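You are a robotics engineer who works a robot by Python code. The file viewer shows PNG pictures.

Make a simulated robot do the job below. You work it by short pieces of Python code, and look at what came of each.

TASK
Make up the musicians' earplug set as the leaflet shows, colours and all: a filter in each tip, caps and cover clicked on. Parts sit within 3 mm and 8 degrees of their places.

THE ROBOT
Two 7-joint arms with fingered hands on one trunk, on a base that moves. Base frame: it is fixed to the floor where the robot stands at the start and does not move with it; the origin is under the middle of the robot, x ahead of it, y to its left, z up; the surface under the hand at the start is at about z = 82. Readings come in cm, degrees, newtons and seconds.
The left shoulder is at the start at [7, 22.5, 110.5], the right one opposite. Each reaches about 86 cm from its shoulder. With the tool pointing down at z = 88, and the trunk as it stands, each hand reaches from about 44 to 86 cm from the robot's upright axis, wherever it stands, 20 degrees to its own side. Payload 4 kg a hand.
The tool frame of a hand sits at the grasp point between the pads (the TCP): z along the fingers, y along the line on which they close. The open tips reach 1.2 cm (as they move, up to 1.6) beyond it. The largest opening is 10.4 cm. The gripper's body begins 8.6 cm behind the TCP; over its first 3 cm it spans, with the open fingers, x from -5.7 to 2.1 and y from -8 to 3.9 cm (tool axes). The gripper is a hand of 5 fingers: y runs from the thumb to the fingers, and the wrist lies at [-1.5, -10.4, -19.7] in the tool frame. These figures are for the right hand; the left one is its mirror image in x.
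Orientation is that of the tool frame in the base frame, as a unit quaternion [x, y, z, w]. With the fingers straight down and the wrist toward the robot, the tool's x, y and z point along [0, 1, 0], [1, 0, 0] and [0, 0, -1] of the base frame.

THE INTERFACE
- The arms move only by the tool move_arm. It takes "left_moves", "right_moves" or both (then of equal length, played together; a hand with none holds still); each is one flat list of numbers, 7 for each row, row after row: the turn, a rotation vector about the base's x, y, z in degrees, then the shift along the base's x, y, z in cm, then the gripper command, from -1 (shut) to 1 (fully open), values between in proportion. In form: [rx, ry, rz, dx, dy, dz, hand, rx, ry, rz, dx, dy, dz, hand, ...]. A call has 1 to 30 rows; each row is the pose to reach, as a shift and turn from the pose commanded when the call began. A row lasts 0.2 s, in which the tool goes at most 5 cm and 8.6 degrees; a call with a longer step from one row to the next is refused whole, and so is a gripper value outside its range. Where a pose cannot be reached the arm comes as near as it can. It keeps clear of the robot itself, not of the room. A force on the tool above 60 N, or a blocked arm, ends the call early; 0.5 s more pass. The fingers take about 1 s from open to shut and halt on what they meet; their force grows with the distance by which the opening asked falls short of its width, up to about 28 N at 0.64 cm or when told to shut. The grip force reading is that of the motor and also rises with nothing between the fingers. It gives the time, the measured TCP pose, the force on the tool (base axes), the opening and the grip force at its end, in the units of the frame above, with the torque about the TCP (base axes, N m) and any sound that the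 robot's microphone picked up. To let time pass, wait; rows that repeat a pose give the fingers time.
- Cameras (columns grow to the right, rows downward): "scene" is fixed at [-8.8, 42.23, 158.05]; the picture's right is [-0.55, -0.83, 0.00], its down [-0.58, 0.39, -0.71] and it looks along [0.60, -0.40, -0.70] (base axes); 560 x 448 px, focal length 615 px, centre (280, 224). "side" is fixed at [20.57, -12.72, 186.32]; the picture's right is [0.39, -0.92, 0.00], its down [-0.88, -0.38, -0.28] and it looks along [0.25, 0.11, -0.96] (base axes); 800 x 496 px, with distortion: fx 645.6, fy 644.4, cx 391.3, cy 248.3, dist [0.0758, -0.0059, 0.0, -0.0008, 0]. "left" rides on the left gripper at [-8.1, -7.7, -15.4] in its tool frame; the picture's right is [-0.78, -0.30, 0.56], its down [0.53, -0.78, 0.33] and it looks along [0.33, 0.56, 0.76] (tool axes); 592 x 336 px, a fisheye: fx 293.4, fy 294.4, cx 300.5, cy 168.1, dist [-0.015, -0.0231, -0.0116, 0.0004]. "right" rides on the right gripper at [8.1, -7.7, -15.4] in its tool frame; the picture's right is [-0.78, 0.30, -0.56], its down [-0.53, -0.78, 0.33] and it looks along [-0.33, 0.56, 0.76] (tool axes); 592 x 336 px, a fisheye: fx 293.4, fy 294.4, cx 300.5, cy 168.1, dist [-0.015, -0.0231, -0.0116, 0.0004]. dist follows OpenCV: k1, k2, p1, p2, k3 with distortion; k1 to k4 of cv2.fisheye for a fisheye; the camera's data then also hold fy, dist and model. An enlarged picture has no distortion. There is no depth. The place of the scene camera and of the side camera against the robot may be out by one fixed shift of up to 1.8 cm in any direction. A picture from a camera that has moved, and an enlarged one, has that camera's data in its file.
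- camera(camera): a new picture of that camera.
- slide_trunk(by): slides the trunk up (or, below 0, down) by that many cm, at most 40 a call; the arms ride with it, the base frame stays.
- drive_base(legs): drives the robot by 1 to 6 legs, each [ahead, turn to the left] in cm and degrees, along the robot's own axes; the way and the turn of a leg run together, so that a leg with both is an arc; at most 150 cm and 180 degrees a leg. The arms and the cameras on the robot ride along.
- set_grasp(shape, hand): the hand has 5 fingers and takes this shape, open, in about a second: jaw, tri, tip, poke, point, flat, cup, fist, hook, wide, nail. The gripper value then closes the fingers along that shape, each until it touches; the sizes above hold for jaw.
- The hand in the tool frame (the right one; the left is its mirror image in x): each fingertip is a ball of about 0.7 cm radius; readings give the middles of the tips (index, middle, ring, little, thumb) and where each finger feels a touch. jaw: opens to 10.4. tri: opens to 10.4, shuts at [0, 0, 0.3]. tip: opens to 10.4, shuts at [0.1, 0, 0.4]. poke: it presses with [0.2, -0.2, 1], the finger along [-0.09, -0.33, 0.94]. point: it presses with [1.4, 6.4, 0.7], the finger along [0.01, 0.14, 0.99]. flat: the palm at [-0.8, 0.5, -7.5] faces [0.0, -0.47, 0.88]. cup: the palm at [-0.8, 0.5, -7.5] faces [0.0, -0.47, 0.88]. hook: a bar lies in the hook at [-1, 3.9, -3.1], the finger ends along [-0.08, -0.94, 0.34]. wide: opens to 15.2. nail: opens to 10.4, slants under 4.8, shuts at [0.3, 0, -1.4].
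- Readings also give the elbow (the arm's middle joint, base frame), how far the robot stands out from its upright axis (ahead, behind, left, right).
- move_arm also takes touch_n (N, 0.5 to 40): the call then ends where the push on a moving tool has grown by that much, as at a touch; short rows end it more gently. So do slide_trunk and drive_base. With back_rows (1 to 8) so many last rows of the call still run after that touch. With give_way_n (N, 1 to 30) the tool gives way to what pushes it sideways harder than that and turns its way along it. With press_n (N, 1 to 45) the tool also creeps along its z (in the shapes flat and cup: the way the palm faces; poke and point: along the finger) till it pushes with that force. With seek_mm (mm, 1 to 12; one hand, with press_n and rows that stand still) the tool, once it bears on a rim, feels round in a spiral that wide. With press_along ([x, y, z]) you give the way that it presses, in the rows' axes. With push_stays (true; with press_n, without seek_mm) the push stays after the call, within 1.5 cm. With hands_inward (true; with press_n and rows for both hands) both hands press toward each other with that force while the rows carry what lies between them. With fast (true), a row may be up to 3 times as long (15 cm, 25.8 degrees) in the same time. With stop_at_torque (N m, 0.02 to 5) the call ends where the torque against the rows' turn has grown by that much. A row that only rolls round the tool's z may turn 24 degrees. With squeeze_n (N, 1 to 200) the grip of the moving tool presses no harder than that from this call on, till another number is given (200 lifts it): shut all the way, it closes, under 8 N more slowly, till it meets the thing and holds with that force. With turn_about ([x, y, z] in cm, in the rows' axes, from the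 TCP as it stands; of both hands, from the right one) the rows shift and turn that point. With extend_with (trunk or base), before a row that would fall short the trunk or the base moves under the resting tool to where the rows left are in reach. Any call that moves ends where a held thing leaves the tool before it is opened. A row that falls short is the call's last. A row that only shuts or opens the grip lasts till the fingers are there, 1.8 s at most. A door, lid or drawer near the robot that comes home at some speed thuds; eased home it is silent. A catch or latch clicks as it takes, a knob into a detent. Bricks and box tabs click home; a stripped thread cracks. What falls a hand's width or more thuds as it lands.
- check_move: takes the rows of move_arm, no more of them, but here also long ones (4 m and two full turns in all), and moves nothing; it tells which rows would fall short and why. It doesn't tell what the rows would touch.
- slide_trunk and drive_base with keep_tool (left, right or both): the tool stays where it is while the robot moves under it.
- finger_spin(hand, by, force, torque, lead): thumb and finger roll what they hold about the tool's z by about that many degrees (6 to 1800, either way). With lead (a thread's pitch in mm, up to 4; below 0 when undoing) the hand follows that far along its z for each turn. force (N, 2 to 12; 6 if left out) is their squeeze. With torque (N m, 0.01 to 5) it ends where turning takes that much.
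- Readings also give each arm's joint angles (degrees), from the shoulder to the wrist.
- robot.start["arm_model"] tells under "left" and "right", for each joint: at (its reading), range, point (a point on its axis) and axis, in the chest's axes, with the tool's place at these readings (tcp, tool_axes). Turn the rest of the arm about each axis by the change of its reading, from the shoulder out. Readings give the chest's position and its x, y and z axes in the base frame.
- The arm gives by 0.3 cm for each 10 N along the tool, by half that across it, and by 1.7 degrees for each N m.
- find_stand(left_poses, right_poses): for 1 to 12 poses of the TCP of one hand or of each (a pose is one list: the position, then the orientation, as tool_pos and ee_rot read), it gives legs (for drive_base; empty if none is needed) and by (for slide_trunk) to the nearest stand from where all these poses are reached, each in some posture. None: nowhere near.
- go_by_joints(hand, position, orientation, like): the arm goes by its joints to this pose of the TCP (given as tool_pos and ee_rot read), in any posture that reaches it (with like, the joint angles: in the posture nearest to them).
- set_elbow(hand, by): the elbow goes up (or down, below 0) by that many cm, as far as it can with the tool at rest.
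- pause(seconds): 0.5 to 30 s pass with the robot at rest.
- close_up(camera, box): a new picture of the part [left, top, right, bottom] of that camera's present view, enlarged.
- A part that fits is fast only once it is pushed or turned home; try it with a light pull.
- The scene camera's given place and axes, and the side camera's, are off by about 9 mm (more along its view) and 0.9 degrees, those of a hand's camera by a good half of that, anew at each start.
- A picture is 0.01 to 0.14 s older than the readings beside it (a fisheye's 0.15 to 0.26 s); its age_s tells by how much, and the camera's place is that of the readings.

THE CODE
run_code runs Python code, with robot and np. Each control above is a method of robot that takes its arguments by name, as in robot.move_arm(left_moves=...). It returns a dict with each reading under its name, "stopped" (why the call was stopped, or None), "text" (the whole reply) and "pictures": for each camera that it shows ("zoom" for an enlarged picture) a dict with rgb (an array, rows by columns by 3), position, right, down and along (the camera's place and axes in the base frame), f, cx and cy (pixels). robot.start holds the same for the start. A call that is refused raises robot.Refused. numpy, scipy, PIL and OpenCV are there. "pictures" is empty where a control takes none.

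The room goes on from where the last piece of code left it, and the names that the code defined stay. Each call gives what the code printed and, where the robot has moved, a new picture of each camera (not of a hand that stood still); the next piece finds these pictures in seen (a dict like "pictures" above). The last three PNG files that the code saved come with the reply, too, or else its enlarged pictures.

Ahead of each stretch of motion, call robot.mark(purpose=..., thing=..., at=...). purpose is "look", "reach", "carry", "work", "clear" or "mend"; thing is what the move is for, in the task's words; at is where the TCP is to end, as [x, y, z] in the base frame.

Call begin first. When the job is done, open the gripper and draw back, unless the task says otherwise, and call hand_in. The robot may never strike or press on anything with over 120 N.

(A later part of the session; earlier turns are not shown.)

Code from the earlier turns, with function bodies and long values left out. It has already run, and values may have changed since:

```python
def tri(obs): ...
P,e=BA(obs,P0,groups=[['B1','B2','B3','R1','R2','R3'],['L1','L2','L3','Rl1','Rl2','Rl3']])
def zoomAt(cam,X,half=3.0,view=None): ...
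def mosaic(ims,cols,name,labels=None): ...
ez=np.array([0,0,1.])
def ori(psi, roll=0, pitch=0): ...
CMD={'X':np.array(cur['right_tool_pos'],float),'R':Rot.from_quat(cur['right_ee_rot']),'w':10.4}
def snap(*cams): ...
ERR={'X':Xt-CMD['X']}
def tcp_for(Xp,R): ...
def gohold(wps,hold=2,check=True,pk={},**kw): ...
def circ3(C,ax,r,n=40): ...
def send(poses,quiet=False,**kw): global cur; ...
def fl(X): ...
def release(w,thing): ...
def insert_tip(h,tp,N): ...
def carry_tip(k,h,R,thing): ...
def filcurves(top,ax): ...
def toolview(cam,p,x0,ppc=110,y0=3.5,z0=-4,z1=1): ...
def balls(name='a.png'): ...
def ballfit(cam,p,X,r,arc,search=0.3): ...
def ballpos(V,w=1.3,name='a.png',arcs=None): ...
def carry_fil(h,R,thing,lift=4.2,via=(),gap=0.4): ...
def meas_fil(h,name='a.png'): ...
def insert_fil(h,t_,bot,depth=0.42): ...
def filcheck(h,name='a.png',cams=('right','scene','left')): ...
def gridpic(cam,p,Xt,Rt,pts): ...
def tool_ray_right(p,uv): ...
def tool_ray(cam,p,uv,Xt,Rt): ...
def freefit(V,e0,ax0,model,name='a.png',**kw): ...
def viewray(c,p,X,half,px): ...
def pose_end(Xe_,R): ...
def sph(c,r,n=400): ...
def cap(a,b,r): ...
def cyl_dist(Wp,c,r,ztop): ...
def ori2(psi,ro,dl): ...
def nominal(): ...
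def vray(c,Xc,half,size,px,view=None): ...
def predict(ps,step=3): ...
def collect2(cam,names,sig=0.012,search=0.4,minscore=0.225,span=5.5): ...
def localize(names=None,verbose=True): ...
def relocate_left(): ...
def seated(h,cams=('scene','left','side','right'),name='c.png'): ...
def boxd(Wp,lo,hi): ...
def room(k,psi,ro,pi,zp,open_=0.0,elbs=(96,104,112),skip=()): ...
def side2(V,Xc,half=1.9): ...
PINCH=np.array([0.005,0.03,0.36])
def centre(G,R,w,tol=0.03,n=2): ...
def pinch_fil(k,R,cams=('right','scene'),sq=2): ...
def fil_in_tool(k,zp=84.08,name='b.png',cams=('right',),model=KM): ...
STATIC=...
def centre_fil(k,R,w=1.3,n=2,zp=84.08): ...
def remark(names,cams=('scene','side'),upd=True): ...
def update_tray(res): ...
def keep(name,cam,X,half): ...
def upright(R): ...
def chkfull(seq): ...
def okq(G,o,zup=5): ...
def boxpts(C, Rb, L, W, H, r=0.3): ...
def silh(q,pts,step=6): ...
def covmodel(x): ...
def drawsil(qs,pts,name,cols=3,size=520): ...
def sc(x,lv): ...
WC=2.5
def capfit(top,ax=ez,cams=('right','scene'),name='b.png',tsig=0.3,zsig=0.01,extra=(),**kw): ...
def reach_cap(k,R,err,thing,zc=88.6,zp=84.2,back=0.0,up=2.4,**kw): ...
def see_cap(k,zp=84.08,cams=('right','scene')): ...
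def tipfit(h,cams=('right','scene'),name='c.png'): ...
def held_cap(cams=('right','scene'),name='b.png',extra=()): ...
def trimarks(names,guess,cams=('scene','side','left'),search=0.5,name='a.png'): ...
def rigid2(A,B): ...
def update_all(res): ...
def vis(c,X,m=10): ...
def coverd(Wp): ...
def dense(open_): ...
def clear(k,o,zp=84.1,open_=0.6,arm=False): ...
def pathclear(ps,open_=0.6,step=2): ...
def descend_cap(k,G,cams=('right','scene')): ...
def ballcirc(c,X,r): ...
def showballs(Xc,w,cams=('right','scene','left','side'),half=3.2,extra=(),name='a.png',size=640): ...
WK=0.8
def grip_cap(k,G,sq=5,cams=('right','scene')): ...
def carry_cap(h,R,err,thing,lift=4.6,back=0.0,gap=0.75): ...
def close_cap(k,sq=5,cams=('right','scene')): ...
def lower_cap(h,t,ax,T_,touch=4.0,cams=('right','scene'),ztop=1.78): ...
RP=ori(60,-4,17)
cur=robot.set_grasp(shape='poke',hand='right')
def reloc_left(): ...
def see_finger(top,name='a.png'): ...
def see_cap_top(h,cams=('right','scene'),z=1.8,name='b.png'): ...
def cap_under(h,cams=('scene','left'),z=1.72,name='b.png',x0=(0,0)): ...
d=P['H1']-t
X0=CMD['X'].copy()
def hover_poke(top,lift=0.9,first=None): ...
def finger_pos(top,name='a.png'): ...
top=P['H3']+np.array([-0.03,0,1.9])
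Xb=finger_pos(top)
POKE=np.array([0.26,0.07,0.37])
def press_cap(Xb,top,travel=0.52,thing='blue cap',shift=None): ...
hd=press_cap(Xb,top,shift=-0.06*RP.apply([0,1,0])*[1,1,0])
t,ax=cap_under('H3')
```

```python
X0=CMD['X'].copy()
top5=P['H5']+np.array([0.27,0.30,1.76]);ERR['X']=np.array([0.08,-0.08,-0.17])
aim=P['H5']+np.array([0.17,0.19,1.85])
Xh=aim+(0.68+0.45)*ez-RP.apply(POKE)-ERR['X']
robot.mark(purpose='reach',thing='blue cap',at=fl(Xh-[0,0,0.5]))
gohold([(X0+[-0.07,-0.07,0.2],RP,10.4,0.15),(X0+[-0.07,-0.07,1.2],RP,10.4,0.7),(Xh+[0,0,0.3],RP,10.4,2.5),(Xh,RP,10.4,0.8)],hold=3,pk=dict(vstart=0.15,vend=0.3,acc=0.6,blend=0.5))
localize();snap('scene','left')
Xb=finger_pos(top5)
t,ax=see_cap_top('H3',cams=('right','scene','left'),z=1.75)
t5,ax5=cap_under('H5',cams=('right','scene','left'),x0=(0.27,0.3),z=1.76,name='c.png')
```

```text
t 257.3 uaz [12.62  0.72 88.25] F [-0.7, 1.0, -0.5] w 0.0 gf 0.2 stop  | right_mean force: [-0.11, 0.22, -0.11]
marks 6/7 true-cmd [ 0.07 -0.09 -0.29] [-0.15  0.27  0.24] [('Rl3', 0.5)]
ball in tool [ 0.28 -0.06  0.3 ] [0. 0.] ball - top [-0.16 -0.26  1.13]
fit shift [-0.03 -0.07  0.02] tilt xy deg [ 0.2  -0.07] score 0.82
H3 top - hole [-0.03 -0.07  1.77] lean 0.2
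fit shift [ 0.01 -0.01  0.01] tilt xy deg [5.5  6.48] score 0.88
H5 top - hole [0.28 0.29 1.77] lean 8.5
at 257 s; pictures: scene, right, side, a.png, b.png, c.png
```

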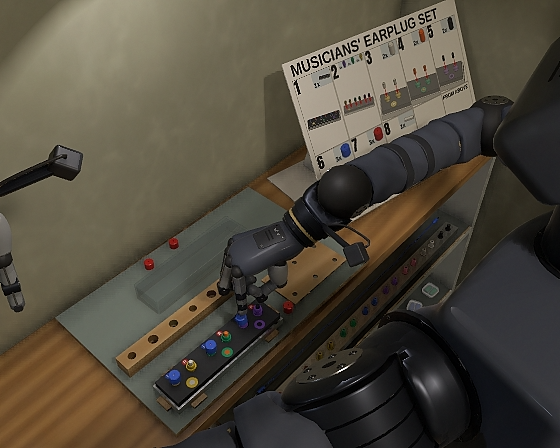

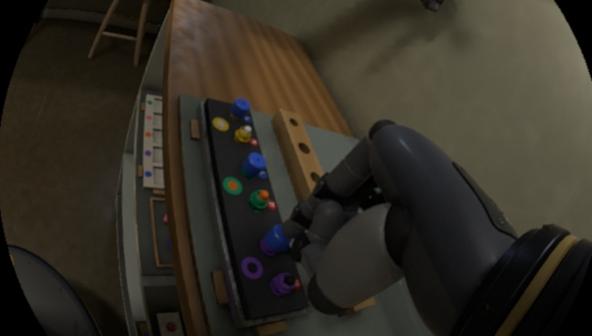

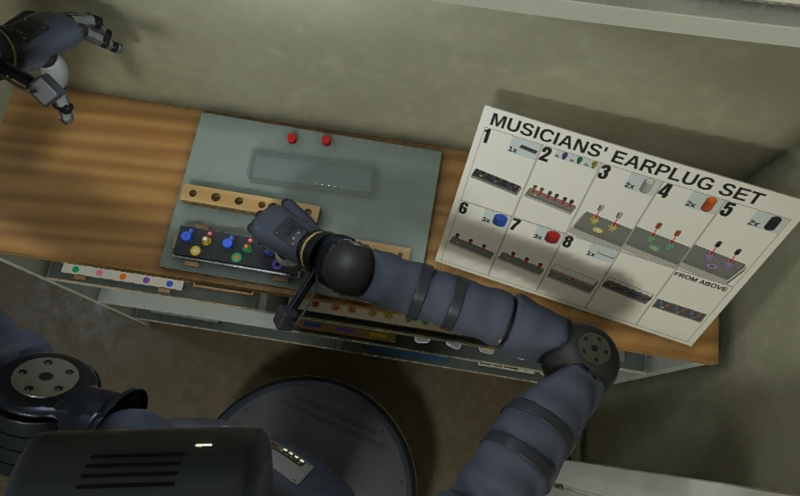

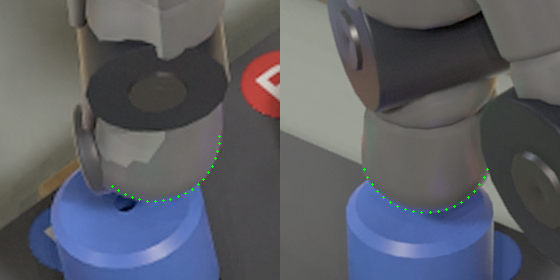

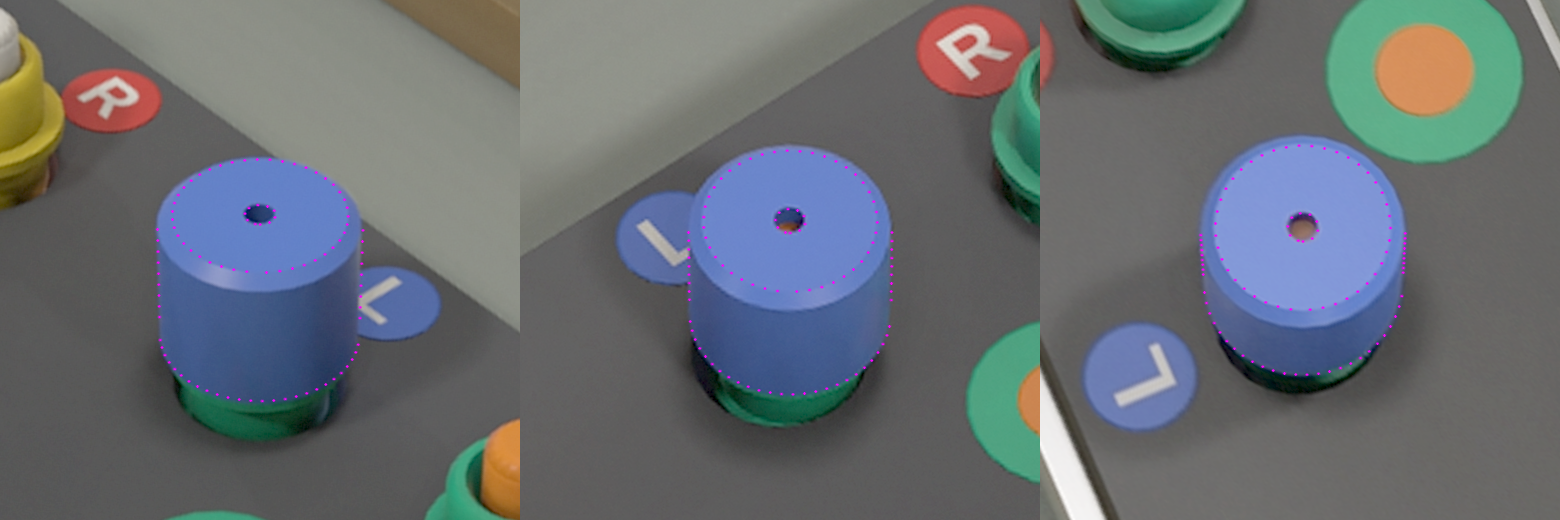

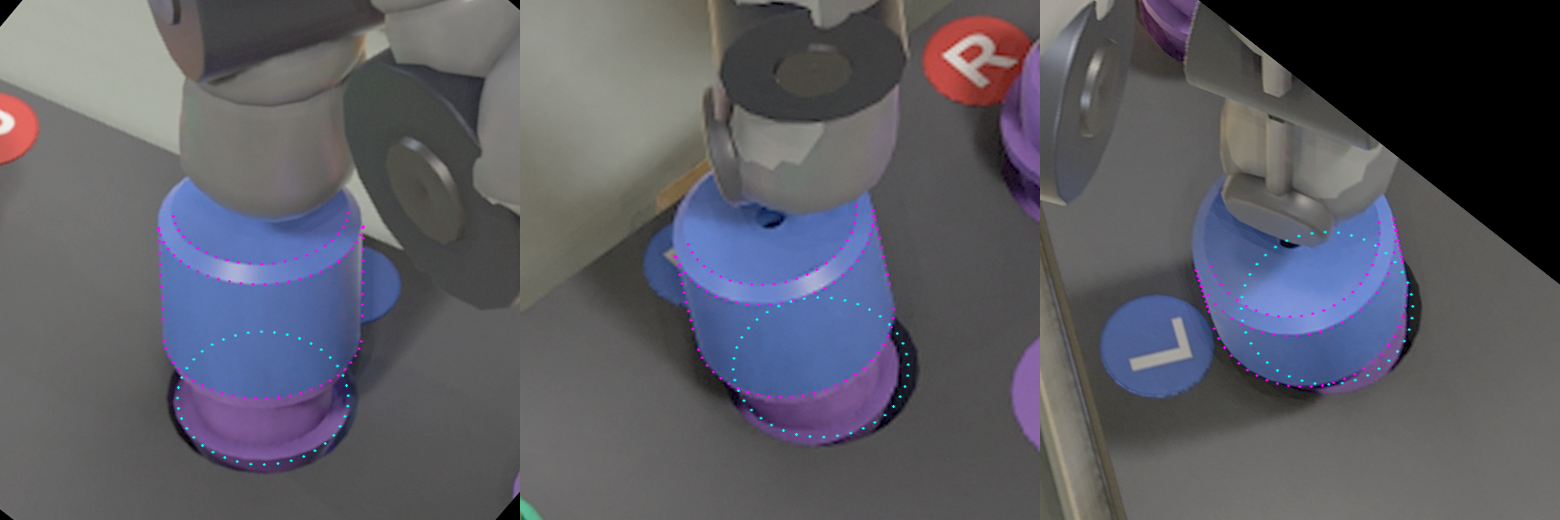

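```python
d=(P['H5']+np.array([0.17,0.19,0])-Xb);d[2]=0;gap=Xb[2]-top5[2]-0.66-0.02;X0=CMD['X'].copy();sh=np.array([-0.27,-0.29,0])
robot.mark(purpose='work',thing='blue cap',at=fl(X0+d+sh-[0,0,gap+0.45]))
ps=[(X0+d*0.8-[0,0,gap*0.4],RP,10.4),(X0+d-[0,0,gap*0.9],RP,10.4)]+[(X0+d+sh*s-[0,0,gap+z],RP,10.4) for s,z in ((0.1,0.1),(0.4,0.15),(0.7,0.18),(0.95,0.22),(1,0.33),(1,0.45),(1,0.45),(1,0.45))]
r=send(ps,touch_n=14);snap('scene','left');localize()
t5,ax5=cap_under('H5',cams=('right','scene','left'),z=1.76,name='c.png')
```

```text
t 259.5 uaz [12.47  0.57 87.6 ] F [-0.3, 0.9, 4.3] w 0.0 gf 0.1 stop  | right_mean force: [0.0, 0.08, 3.57] / right_touch: [[0.32, 0.1, 0.87], -, -, -, -]
marks 6/6 true-cmd [ 0.1   0.02 -0.06] [-0.03  0.27  0.28] []
fit shift [ 0.1   0.27 -0.05] tilt xy deg [3.11 5.83] score 0.73
H5 top - hole [0.1  0.27 1.71] lean 6.6
at 260 s; pictures: scene, right, side, c.png
```

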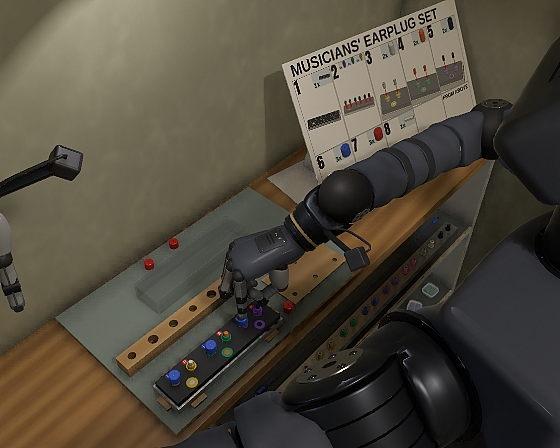

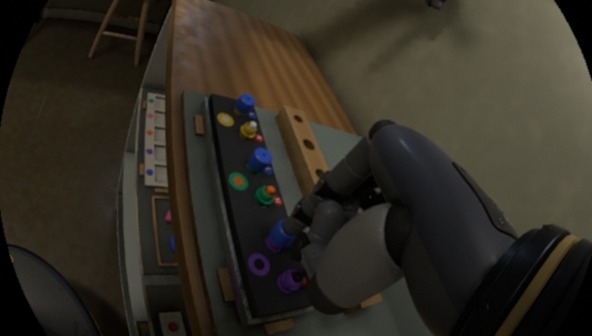

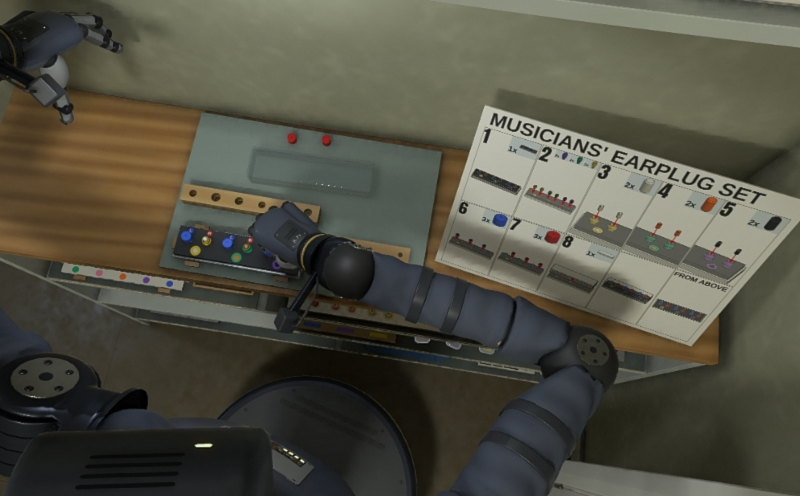

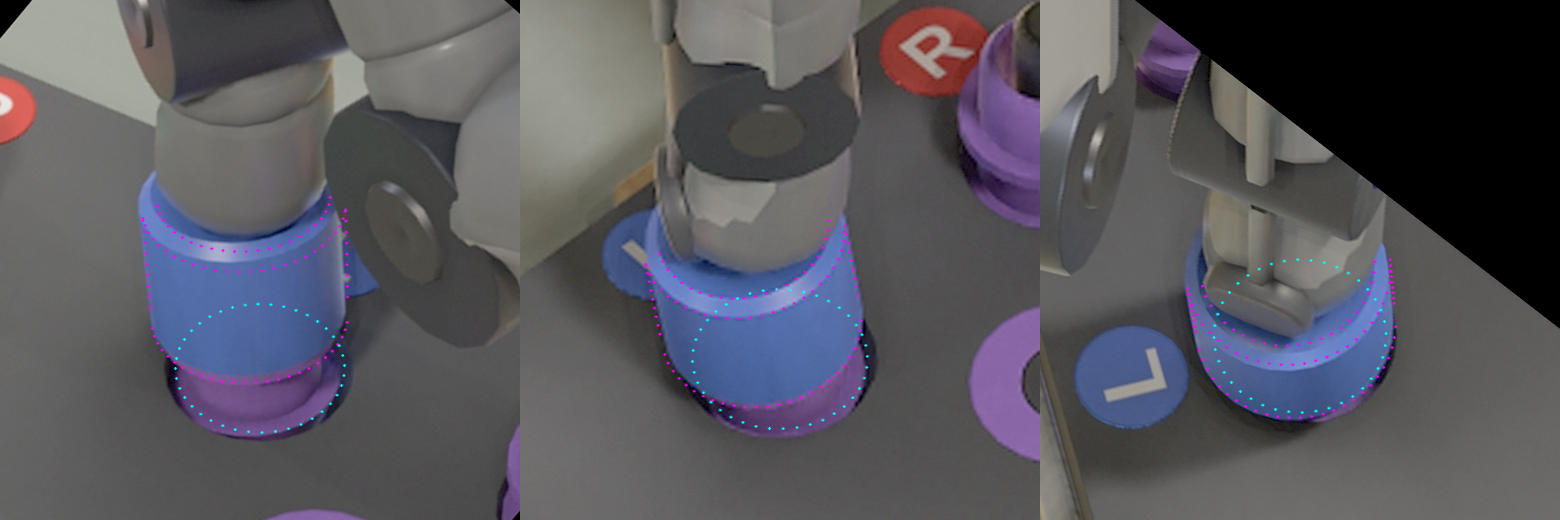

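```python
X0=CMD['X'].copy();sh=np.array([-0.15,-0.2,0])
r=send([(X0+sh*s+[0,0,z],RP,10.4) for s,z in ((0.35,0.03),(0.7,0.06),(1,0.08),(1,0.08),(1,0.08))]);snap('scene','left');localize()
t5,ax5=cap_under('H5',cams=('right','scene','left'),z=1.76,name='c.png');print(cur['right_fingertips'][0])
```

```text
t 260.7 uaz [12.9   0.51 87.67] F [-0.3, 0.2, 3.6] w 0.0 gf 0.0 stop  | right_mean force: [0.04, 0.85, 3.07] / right_touch: [[0.32, 0.31, 0.99], -, -, -, -]
marks 6/7 true-cmd [ 0.08 -0.07 -0.04] [-0.08  0.2   0.2 ] [('Rl3', 0.47)]
fit shift [-0.07 -0.03 -0.02] tilt xy deg [-0.59  1.19] score 0.94
H5 top - hole [-0.07 -0.03  1.74] lean 1.3
[0.19, 0.08, 0.39]
at 261 s; pictures: scene, side, c.png
```

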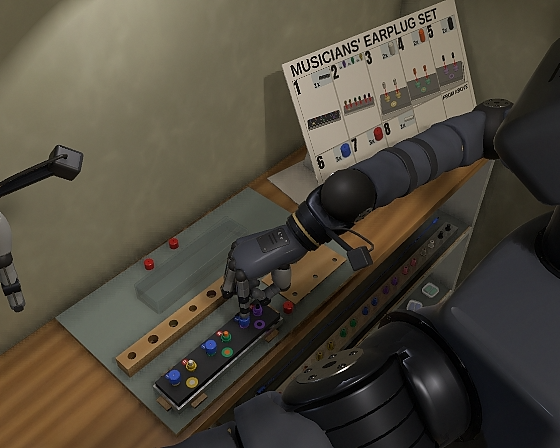

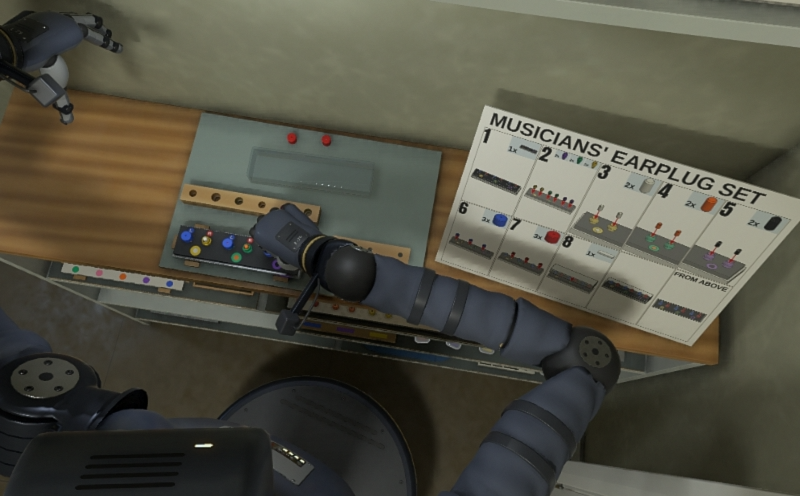

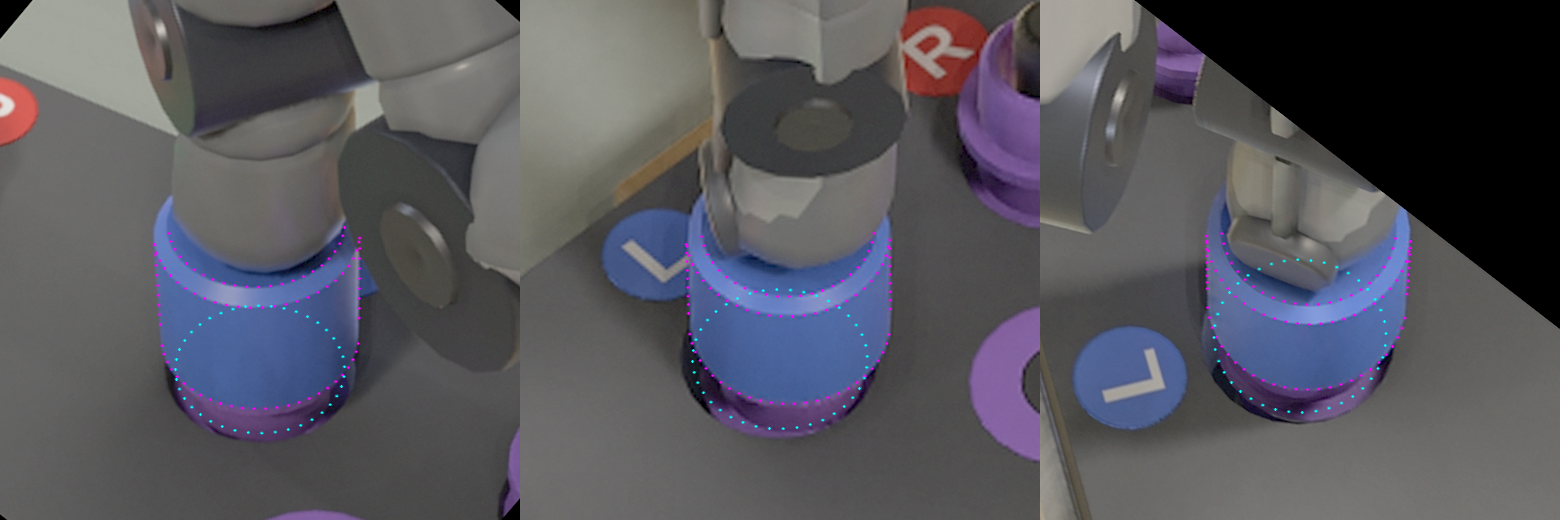

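```python
X0=CMD['X'].copy();sh=np.array([-0.02,-0.1,0])
r=send([(X0+sh*s-[0,0,0.3*s],RP,10.4) for s in (0.35,0.7,1,1,1)]+[(X0+sh*s-[0,0,0.3*s],RP,10.4) for s in (0.5,0,0,0)],touch_n=10);snap('scene','left');localize()
t5,ax5=cap_under('H5',cams=('right','scene','left'),z=1.76,name='c.png');print(cur['right_fingertips'][0])
```

```text
t 262.7 uaz [12.86  0.54 87.65] F [0.5, 0.5, 2.9] w 0.0 gf 0.0 stop  | right_mean force: [0.57, 0.62, 3.12] / right_touch: [[0.12, 0.03, 0.96], -, -, -, -]
marks 6/6 true-cmd [ 0.09 -0.02 -0.06] [-0.09  0.19  0.14] []
fit shift [-0.16 -0.17 -0.01] tilt xy deg [-2.31 -1.93] score 0.93
H5 top - hole [-0.16 -0.17  1.75] lean 3.0
[0.37, -0.19, 0.21]
at 263 s; pictures: scene, side, c.png
```

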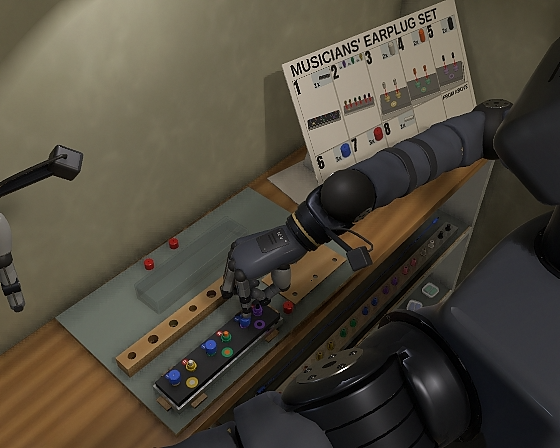

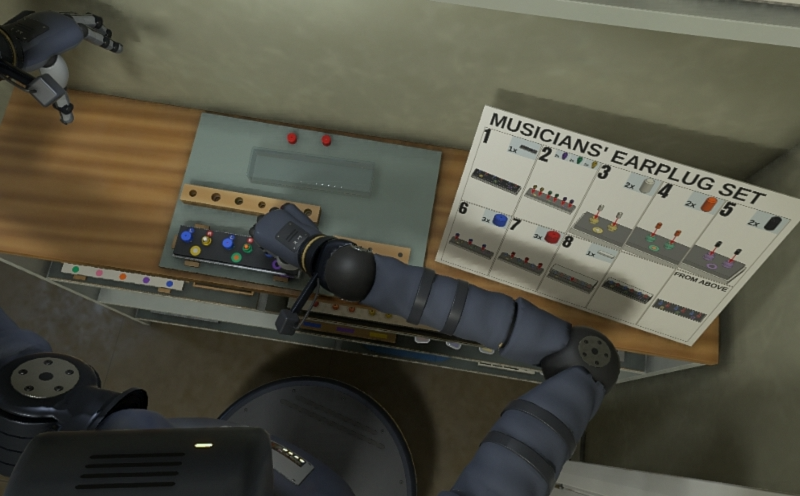

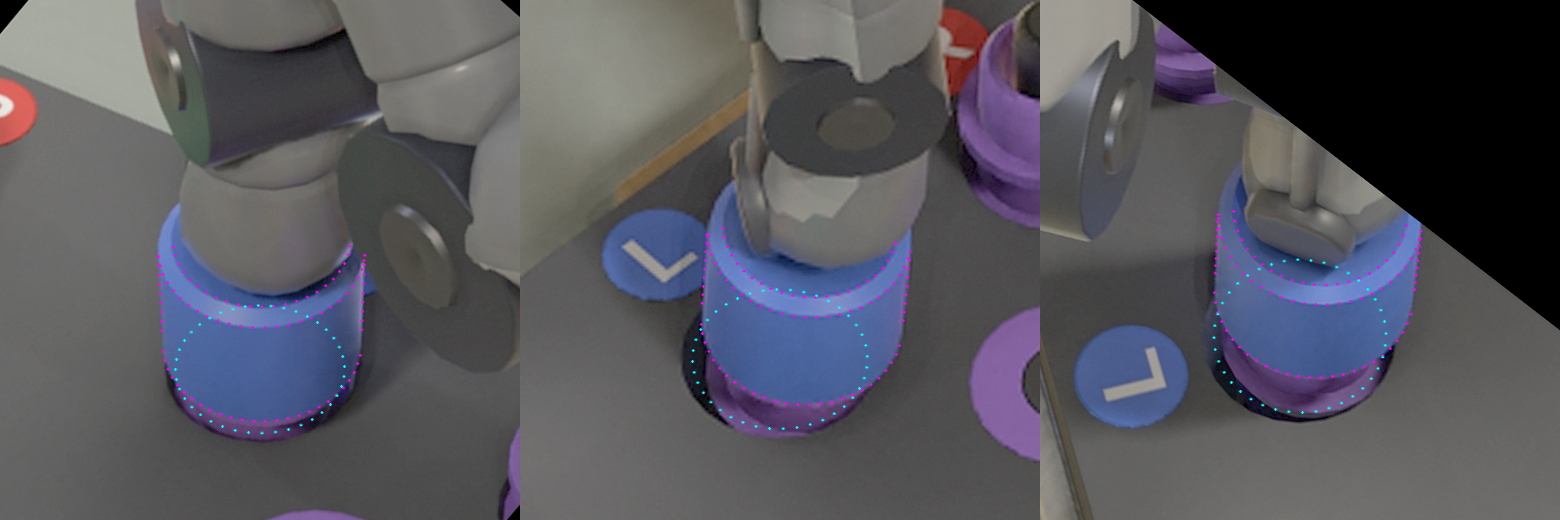

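```python
X0=CMD['X'].copy();R=ori(45,6,2);ERR['X']=np.array([0.12,-0.06,-0.16])
G=P['H5']+(1.76-0.27)*ez;Xg=tcp_for(G,R);Xh=Xg+[0,0,3.0]
robot.mark(purpose='reach',thing='blue cap',at=fl(Xg))
gohold([(X0+[0.05,0.05,0.22],RP,10.4,0.15),(X0+[0.05,0.05,0.9],RP,10.4,0.7),(Xh,R,10.4)],hold=0,pk=dict(vstart=0.15,vend=0.4,acc=0.6,blend=0.4))
cur=robot.set_grasp(shape='tip',hand='right');CMD['w']=10.4
ps=[(Xh-[0,0,z],R,w) for z,w in ((0.05,7.5),(0.15,5),(0.3,3.2),(0.5,WC),(0.8,WC),(1.2,WC),(1.2,WC),(1.2,WC))]
send(ps);localize();snap('scene','left')
t5,ax5=see_cap_top('H5',cams=('right','scene'),z=1.76);print(cur['right_fingertips'])
```

```text
t 264.6 uaz [12.33  0.33 89.99] F [0.1, 1.3, 0.5] w 0.0 gf 0.0 stop  | 
t 268.4 uaz [12.43  0.42 88.7 ] F [-0.1, -0.4, 0.3] w 2.51 gf 0.1 stop  | right_mean force: [-0.09, -0.05, -0.05]
marks 6/6 true-cmd [ 0.11 -0.04 -0.24] [-0.03  0.32  0.1 ] []
fit shift [-0.01  0.01  0.04] tilt xy deg [0.3  0.04] score 0.82
H5 top - hole [-0.01  0.01  1.8 ] lean 0.3
[[0.06, 1.87, 0.4], [-0.97, -0.38, -4.69], [-2.46, -0.73, -5.54], [-3.61, -0.69, -6.17], [0.05, -2.12, 0.27]]
at 268 s; pictures: scene, right, side, b.png
```

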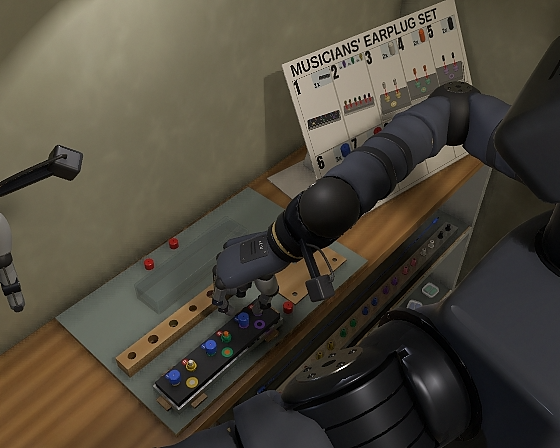

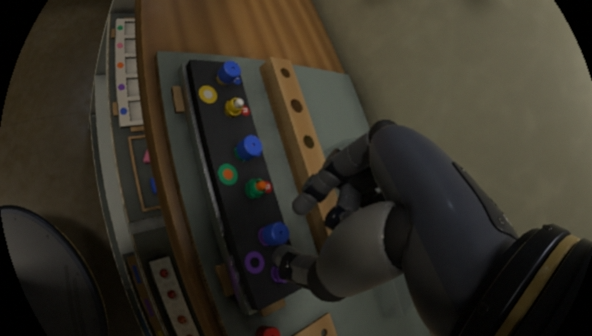

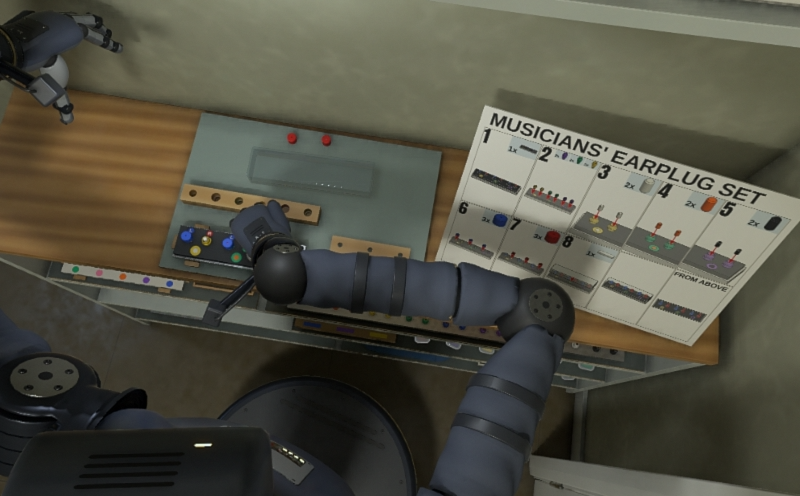

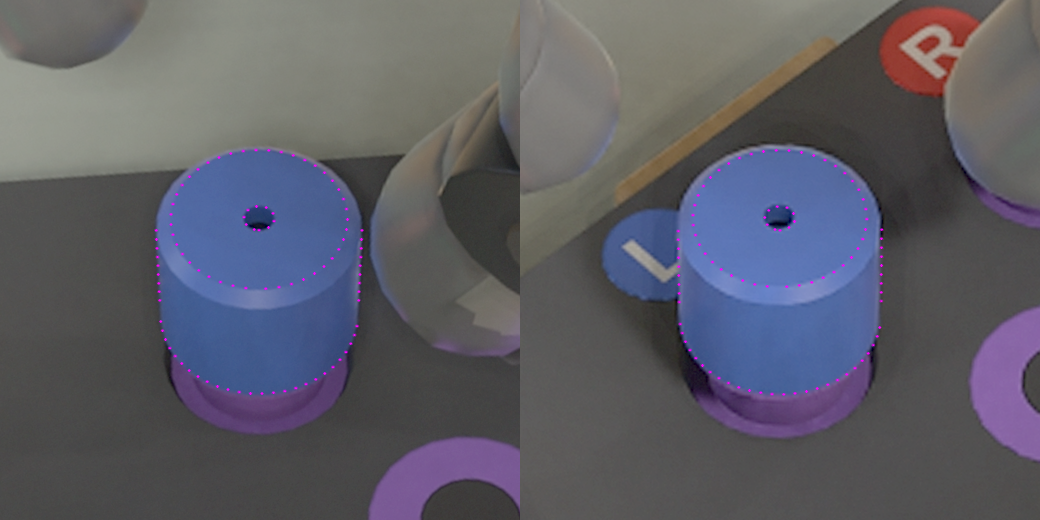

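```python
G=t5.copy();G[2]=P['H5'][2]+1.77-0.27;Xg=tcp_for(G,R)-0.02*R.apply([1,0,0])
gohold([(Xg+[0,0,0.7],R,WC,0.8),(Xg,R,WC,0.6)],hold=1,pk=dict(vstart=0.5,vend=0.3,acc=0.7,blend=0.4))
robot.mark(purpose='work',thing='blue cap',at=fl(Xg+[0,0,0.45]))
send([(Xg,R,WK),(Xg,R,WK),(Xg+[0,0,0.15],R,WK),(Xg+[0,0,0.35],R,WK)]+[(Xg+[0,0,0.45],R,WK)]*3,squeeze_n=3)
localize();snap('scene')
t,ax=capfit(P['H5']+2.25*ez,tsig=8,zsig=0.15,extra=[circ3(P['H5'],ez,0.75)]);print(t-P['H5'])
```

```text
t 269.4 uaz [12.41  0.28 86.98] F [-0.3, -0.3, -0.3] w 2.53 gf 0.0 stop  | 
t 271.4 uaz [12.34  0.4  87.48] F [0.1, -0.5, -0.1] w 1.55 gf 2.7 stop  | right_mean force: [0.05, -0.16, -0.16] / right_touch: [[0.01, 0.89, 0.32], -, -, -, [0.06, -0.66, 0.26]]
marks 6/6 true-cmd [ 0.06  0.04 -0.3 ] [-0.02  0.36  0.11] []
fit shift [-0.03  0.14  0.04] tilt xy deg [-0.05  0.4 ] score 0.76
[-0.03  0.14  2.29]
at 271 s; pictures: scene, right, side, b.png
```

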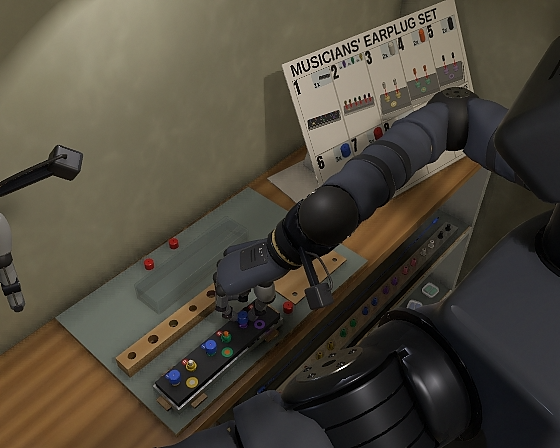

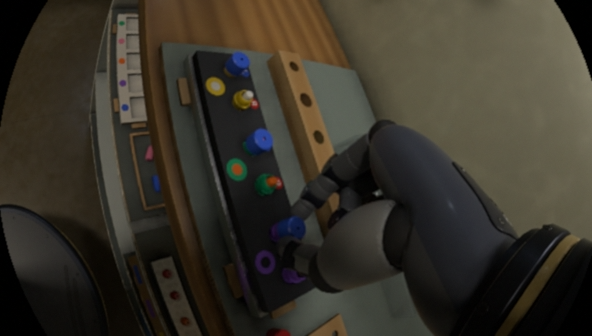

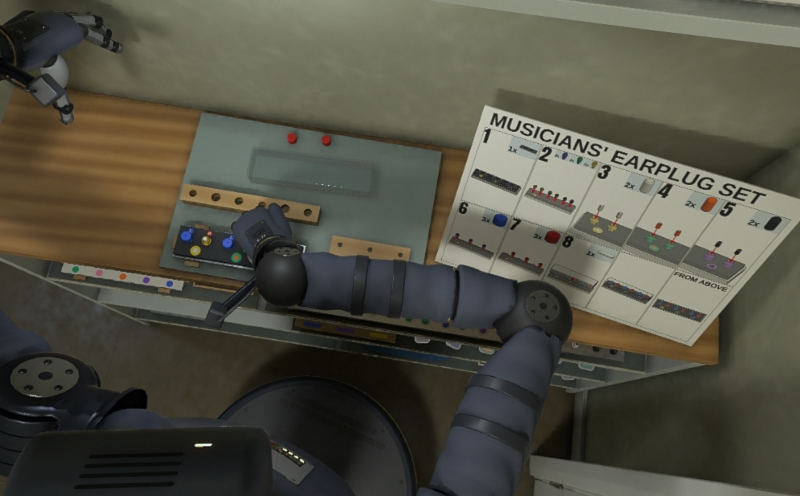

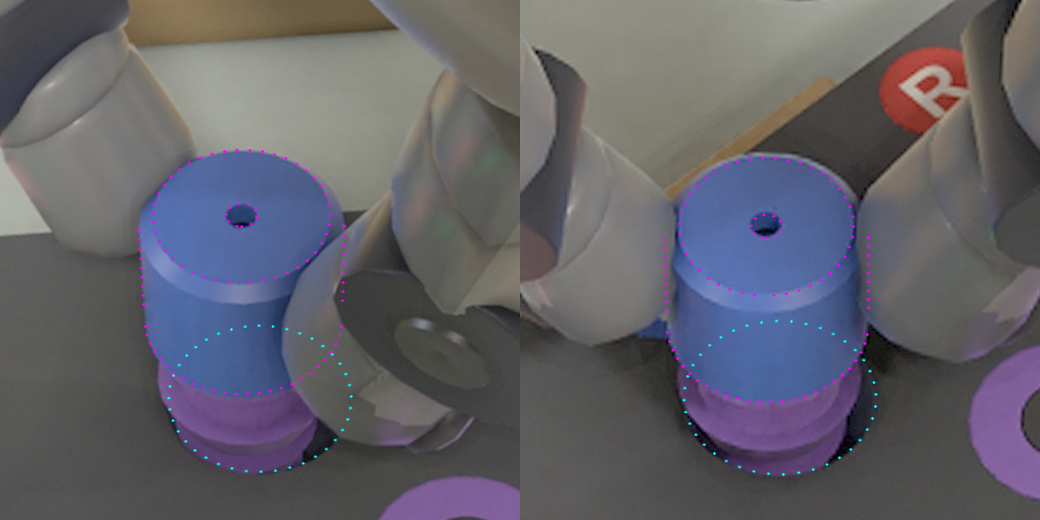

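```python
X0=CMD['X'].copy();d=P['H5']-t;dz=t[2]-P['H5'][2]-1.74;d[2]=0
send([(X0+d*s-[0,0,dz*z],R,WK) for s,z in ((0.7,0.15),(1,0.5),(1,0.85),(1,1),(1,1))])
release(2.4,'blue cap');localize();snap('scene','left')
t5,ax5=see_cap_top('H5',cams=('right','scene'),z=1.76)
up=(CMD['X']+[0,0,2.5],CMD['R'])
G=P['R3'].copy();G[2]=84.1
for ro in (0,8): print('R3',ro,[(ps,okq(G,(ps,ro,2),4.5)) for ps in (5,15,25,35)])
for h,ros in (('H2',(0,8)),('H4',(26,29)),('H6',(26,29))):
    for ro in ros: print(h,ro,[(ps,okq(P[h]+1.6*ez,(ps,ro,2),2)) for ps in (25,30,35,40,45,50)])
for k,o in (('R2',(90,29,2)),('R1',(90,26,2))):
    G=P[k].copy();G[2]=84.1;print(k,okq(G,o,4.5),clear(k,o,arm=True))
```

```text
t 272.5 uaz [12.47  0.33 86.93] F [-0.2, -0.3, -0.1] w 1.55 gf 2.9 stop  | right_touch: [[-0.02, 0.8, 0.32], -, -, -, [0.19, -0.75, 0.3]]
marks 6/6 true-cmd [ 0.05  0.04 -0.18] [-0.02  0.32  0.12] []
fit shift [-0.03 -0.02  0.02] tilt xy deg [0.24 0.13] score 0.86
H5 top - hole [-0.03 -0.02  1.78] lean 0.3
R3 0 [(5, 'ok'), (15, 'ok'), (25, 'ok'), (35, 'ok')]
R3 8 [(5, 'ok'), (15, 'ok'), (25, 'ok'), (35, 'ok')]
H2 0 [(25, 'ok'), (30, 'ok'), (35, 'ok'), (40, 'ok'), (45, 'ok'), (50, 'ok')]
H2 8 [(25, 'ok'), (30, 'ok'), (35, 'ok'), (40, 'ok'), (45, 'ok'), (50, 'ok')]
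H4 26 [(25, 'ok'), (30, 'ok'), (35, 'ok'), (40, 'ok'), (45, 'ok'), (50, 'ok')]
H4 29 [(25, 'ok'), (30, 'ok'), (35, 'ok'), (40, 'ok'), (45, 'ok'), (50, 'ok')]
H6 26 [(25, 'ok'), (30, 'ok'), (35, 'ok'), (40, 'ok'), (45, 'ok'), (50, 'ok')]
H6 29 [(25, 'ok'), (30, 'ok'), (35, 'ok'), (40, 'ok'), (45, 'ok'), (50, 'ok')]
R2 ok [1.04 1.27 1.52 7.99 5.19]
R1 ok [ 1.27  1.15  1.73 13.79  8.87]
at 274 s; pictures: scene, right, side, b.png
```

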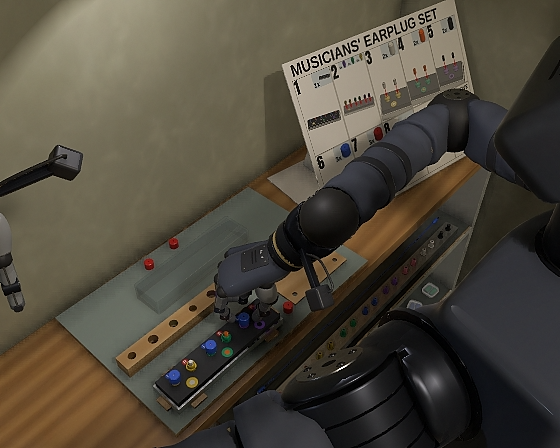

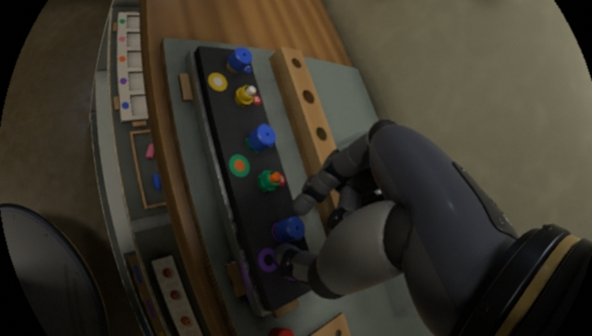

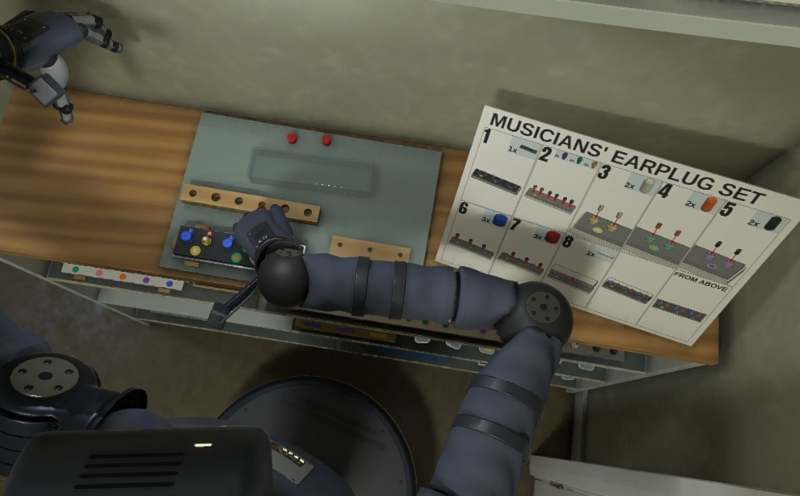

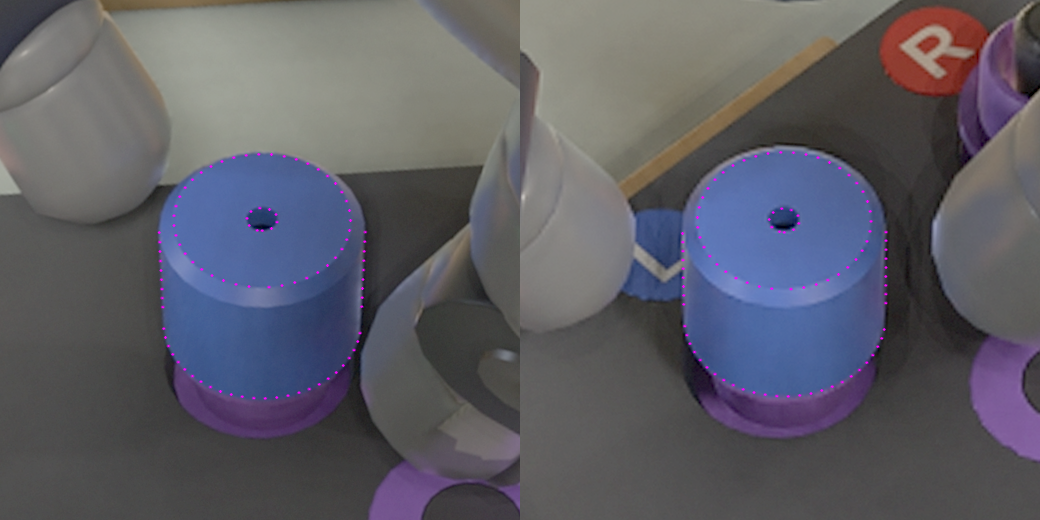

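```python
if 'Rl3' in STATIC: STATIC.remove('Rl3')
R=ori(12,0,2);ERR['X']=np.array([0.08,-0.08,-0.2]);G=P['R3'].copy();G[2]=84.24;Xg=tcp_for(G,R)
u0=CMD['X']+[0,0,2.2];ov=Xg+[0,0,4.2]
robot.mark(purpose='reach',thing='red cap',at=fl(Xg))
gohold([(u0,CMD['R'],2.4,1.5),(ov,R,WC),(Xg,R,WC,1.2)],hold=3,pk=dict(vstart=0.7,vend=0.35,acc=0.7,blend=1.0))
snap('scene')
G=see_cap('R3',zp=84.1)
```

```text
t 276.6 uaz [20.12 -1.68 84.65] F [-0.4, 0.2, -0.3] w 2.55 gf 0.1 stop  | right_mean force: [0.16, -0.17, 0.08]
marks 7/7 true-cmd [ 0.05  0.01 -0.12] [0.42 0.2  0.09] []
fit shift [-0.01  0.01  0.01] tilt xy deg [ 0.06 -0.03] score 0.84
pinch - target (tool) [ 0.08  0.02 -0.22] base [-0.02  0.08  0.22]
at 277 s; pictures: scene, right, side, b.png
```

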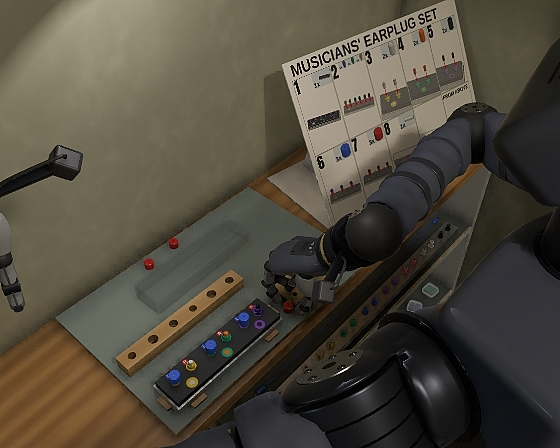

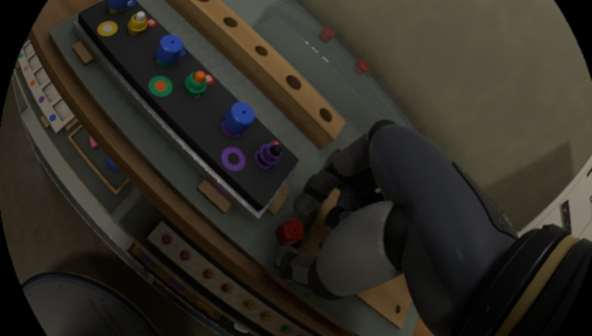

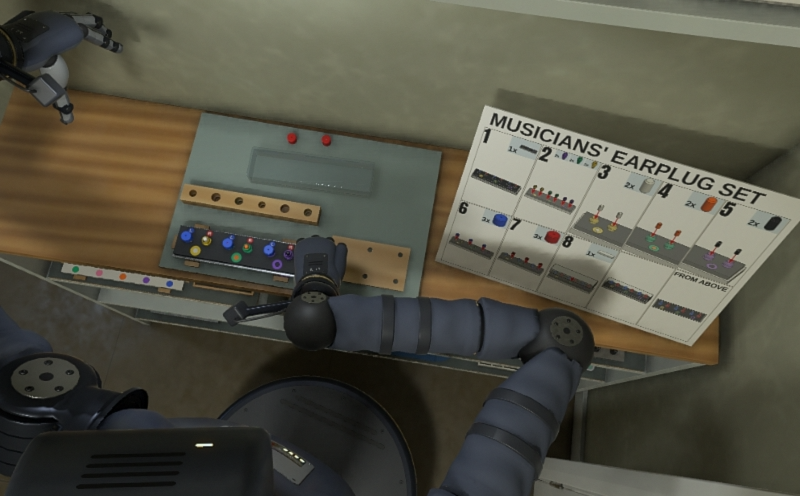

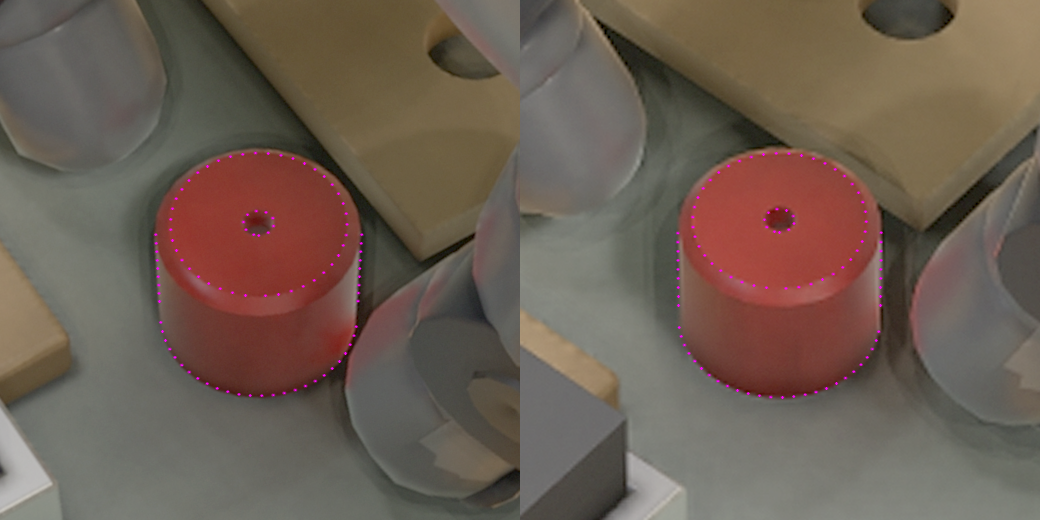

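```python
def settle(k,G,cams=('right','scene'),n=2):
    R=CMD['R']
    for i in range(n):
        send([(tcp_for(G,R)-0.025*R.apply([1,0,0]),R,WC)]*3);snap('scene')
        Xt,Rt=localize();e=Rt.inv().apply(Xt+Rt.apply(PINCH)-G);nx=np.cross(Rt.apply([0,1,0]),ez);nx/=np.linalg.norm(nx);nx*=np.sign(nx@Rt.apply([1,0,0]));ex=(Xt+Rt.apply(PINCH)-G)@nx
        print('pinch - target',e,'across %.3f'%ex)
        if -0.075<ex<0.025 and abs(e[1])<0.12 and abs(e[2])<0.08 and not cur.get('right_touch'): return True
    return False
ok=settle('R3',G) and close_cap('R3')
print(ok)
if ok:
    carry_cap('H2',ori(32,0,2),[0.12,-0.05,-0.2],'red cap',lift=4.5)
    snap('scene','left')
    t,ax=held_cap();T_,tax=tipfit('H2');print('bottom - rim',t-1.28*ax-T_,'stored',P['T2']-P['H2'])
```

```text
t 277.3 uaz [20.1  -1.64 84.29] F [-0.2, 1.0, 0.1] w 2.55 gf 0.1 stop  | right_mean force: [0.2, 0.3, -0.22]
marks 7/7 true-cmd [ 0.03 -0.02 -0.19] [0.37 0.25 0.1 ] []
pinch - target [-0.04 -0.03  0.07] across -0.044
t 278.8 uaz [20.1  -1.64 84.3 ] F [-0.5, 0.7, -0.6] w 1.33 gf 4.6 stop  | right_mean force: [-0.13, 0.12, 0.06] / right_touch: [[0.13, 0.7, 0.3], -, -, -, [0.02, -0.84, 0.21]]
fit shift [-0.08  0.    0.06] tilt xy deg [1.17 0.59] score 0.69
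held [0.07 0.   0.03] [ 0.    0.06 -1.  ] axis at pinch [ 0.07 -0.01  0.28]
True
t 282.0 uaz [ 2.33  0.65 88.4 ] F [0.8, 0.2, -0.3] w 1.32 gf 4.8 stop  | right_mean force: [0.22, -0.22, 0.04] / right_touch: [[0.12, 0.7, 0.31], -, -, -, [-0.01, -0.78, 0.16]]
marks 5/5 true-cmd [ 0.1  -0.1  -0.18] [ 0.1   0.42 -0.24] []
fit shift [-0.04  0.02  0.06] tilt xy deg [-0.01  0.01] score 0.83
held [ 0.11 -0.01 -0.02]
fit shift [-0.01 -0.02  0.  ] tilt xy deg [ 3.27 -1.09] score 0.72
tip rim - hole [-0.03  0.05  1.15]
bottom - rim [-0.05 -0.02  0.83] stored [-0.01  0.06  1.15]
at 282 s; pictures: scene, right, side, b.png, c.png
```

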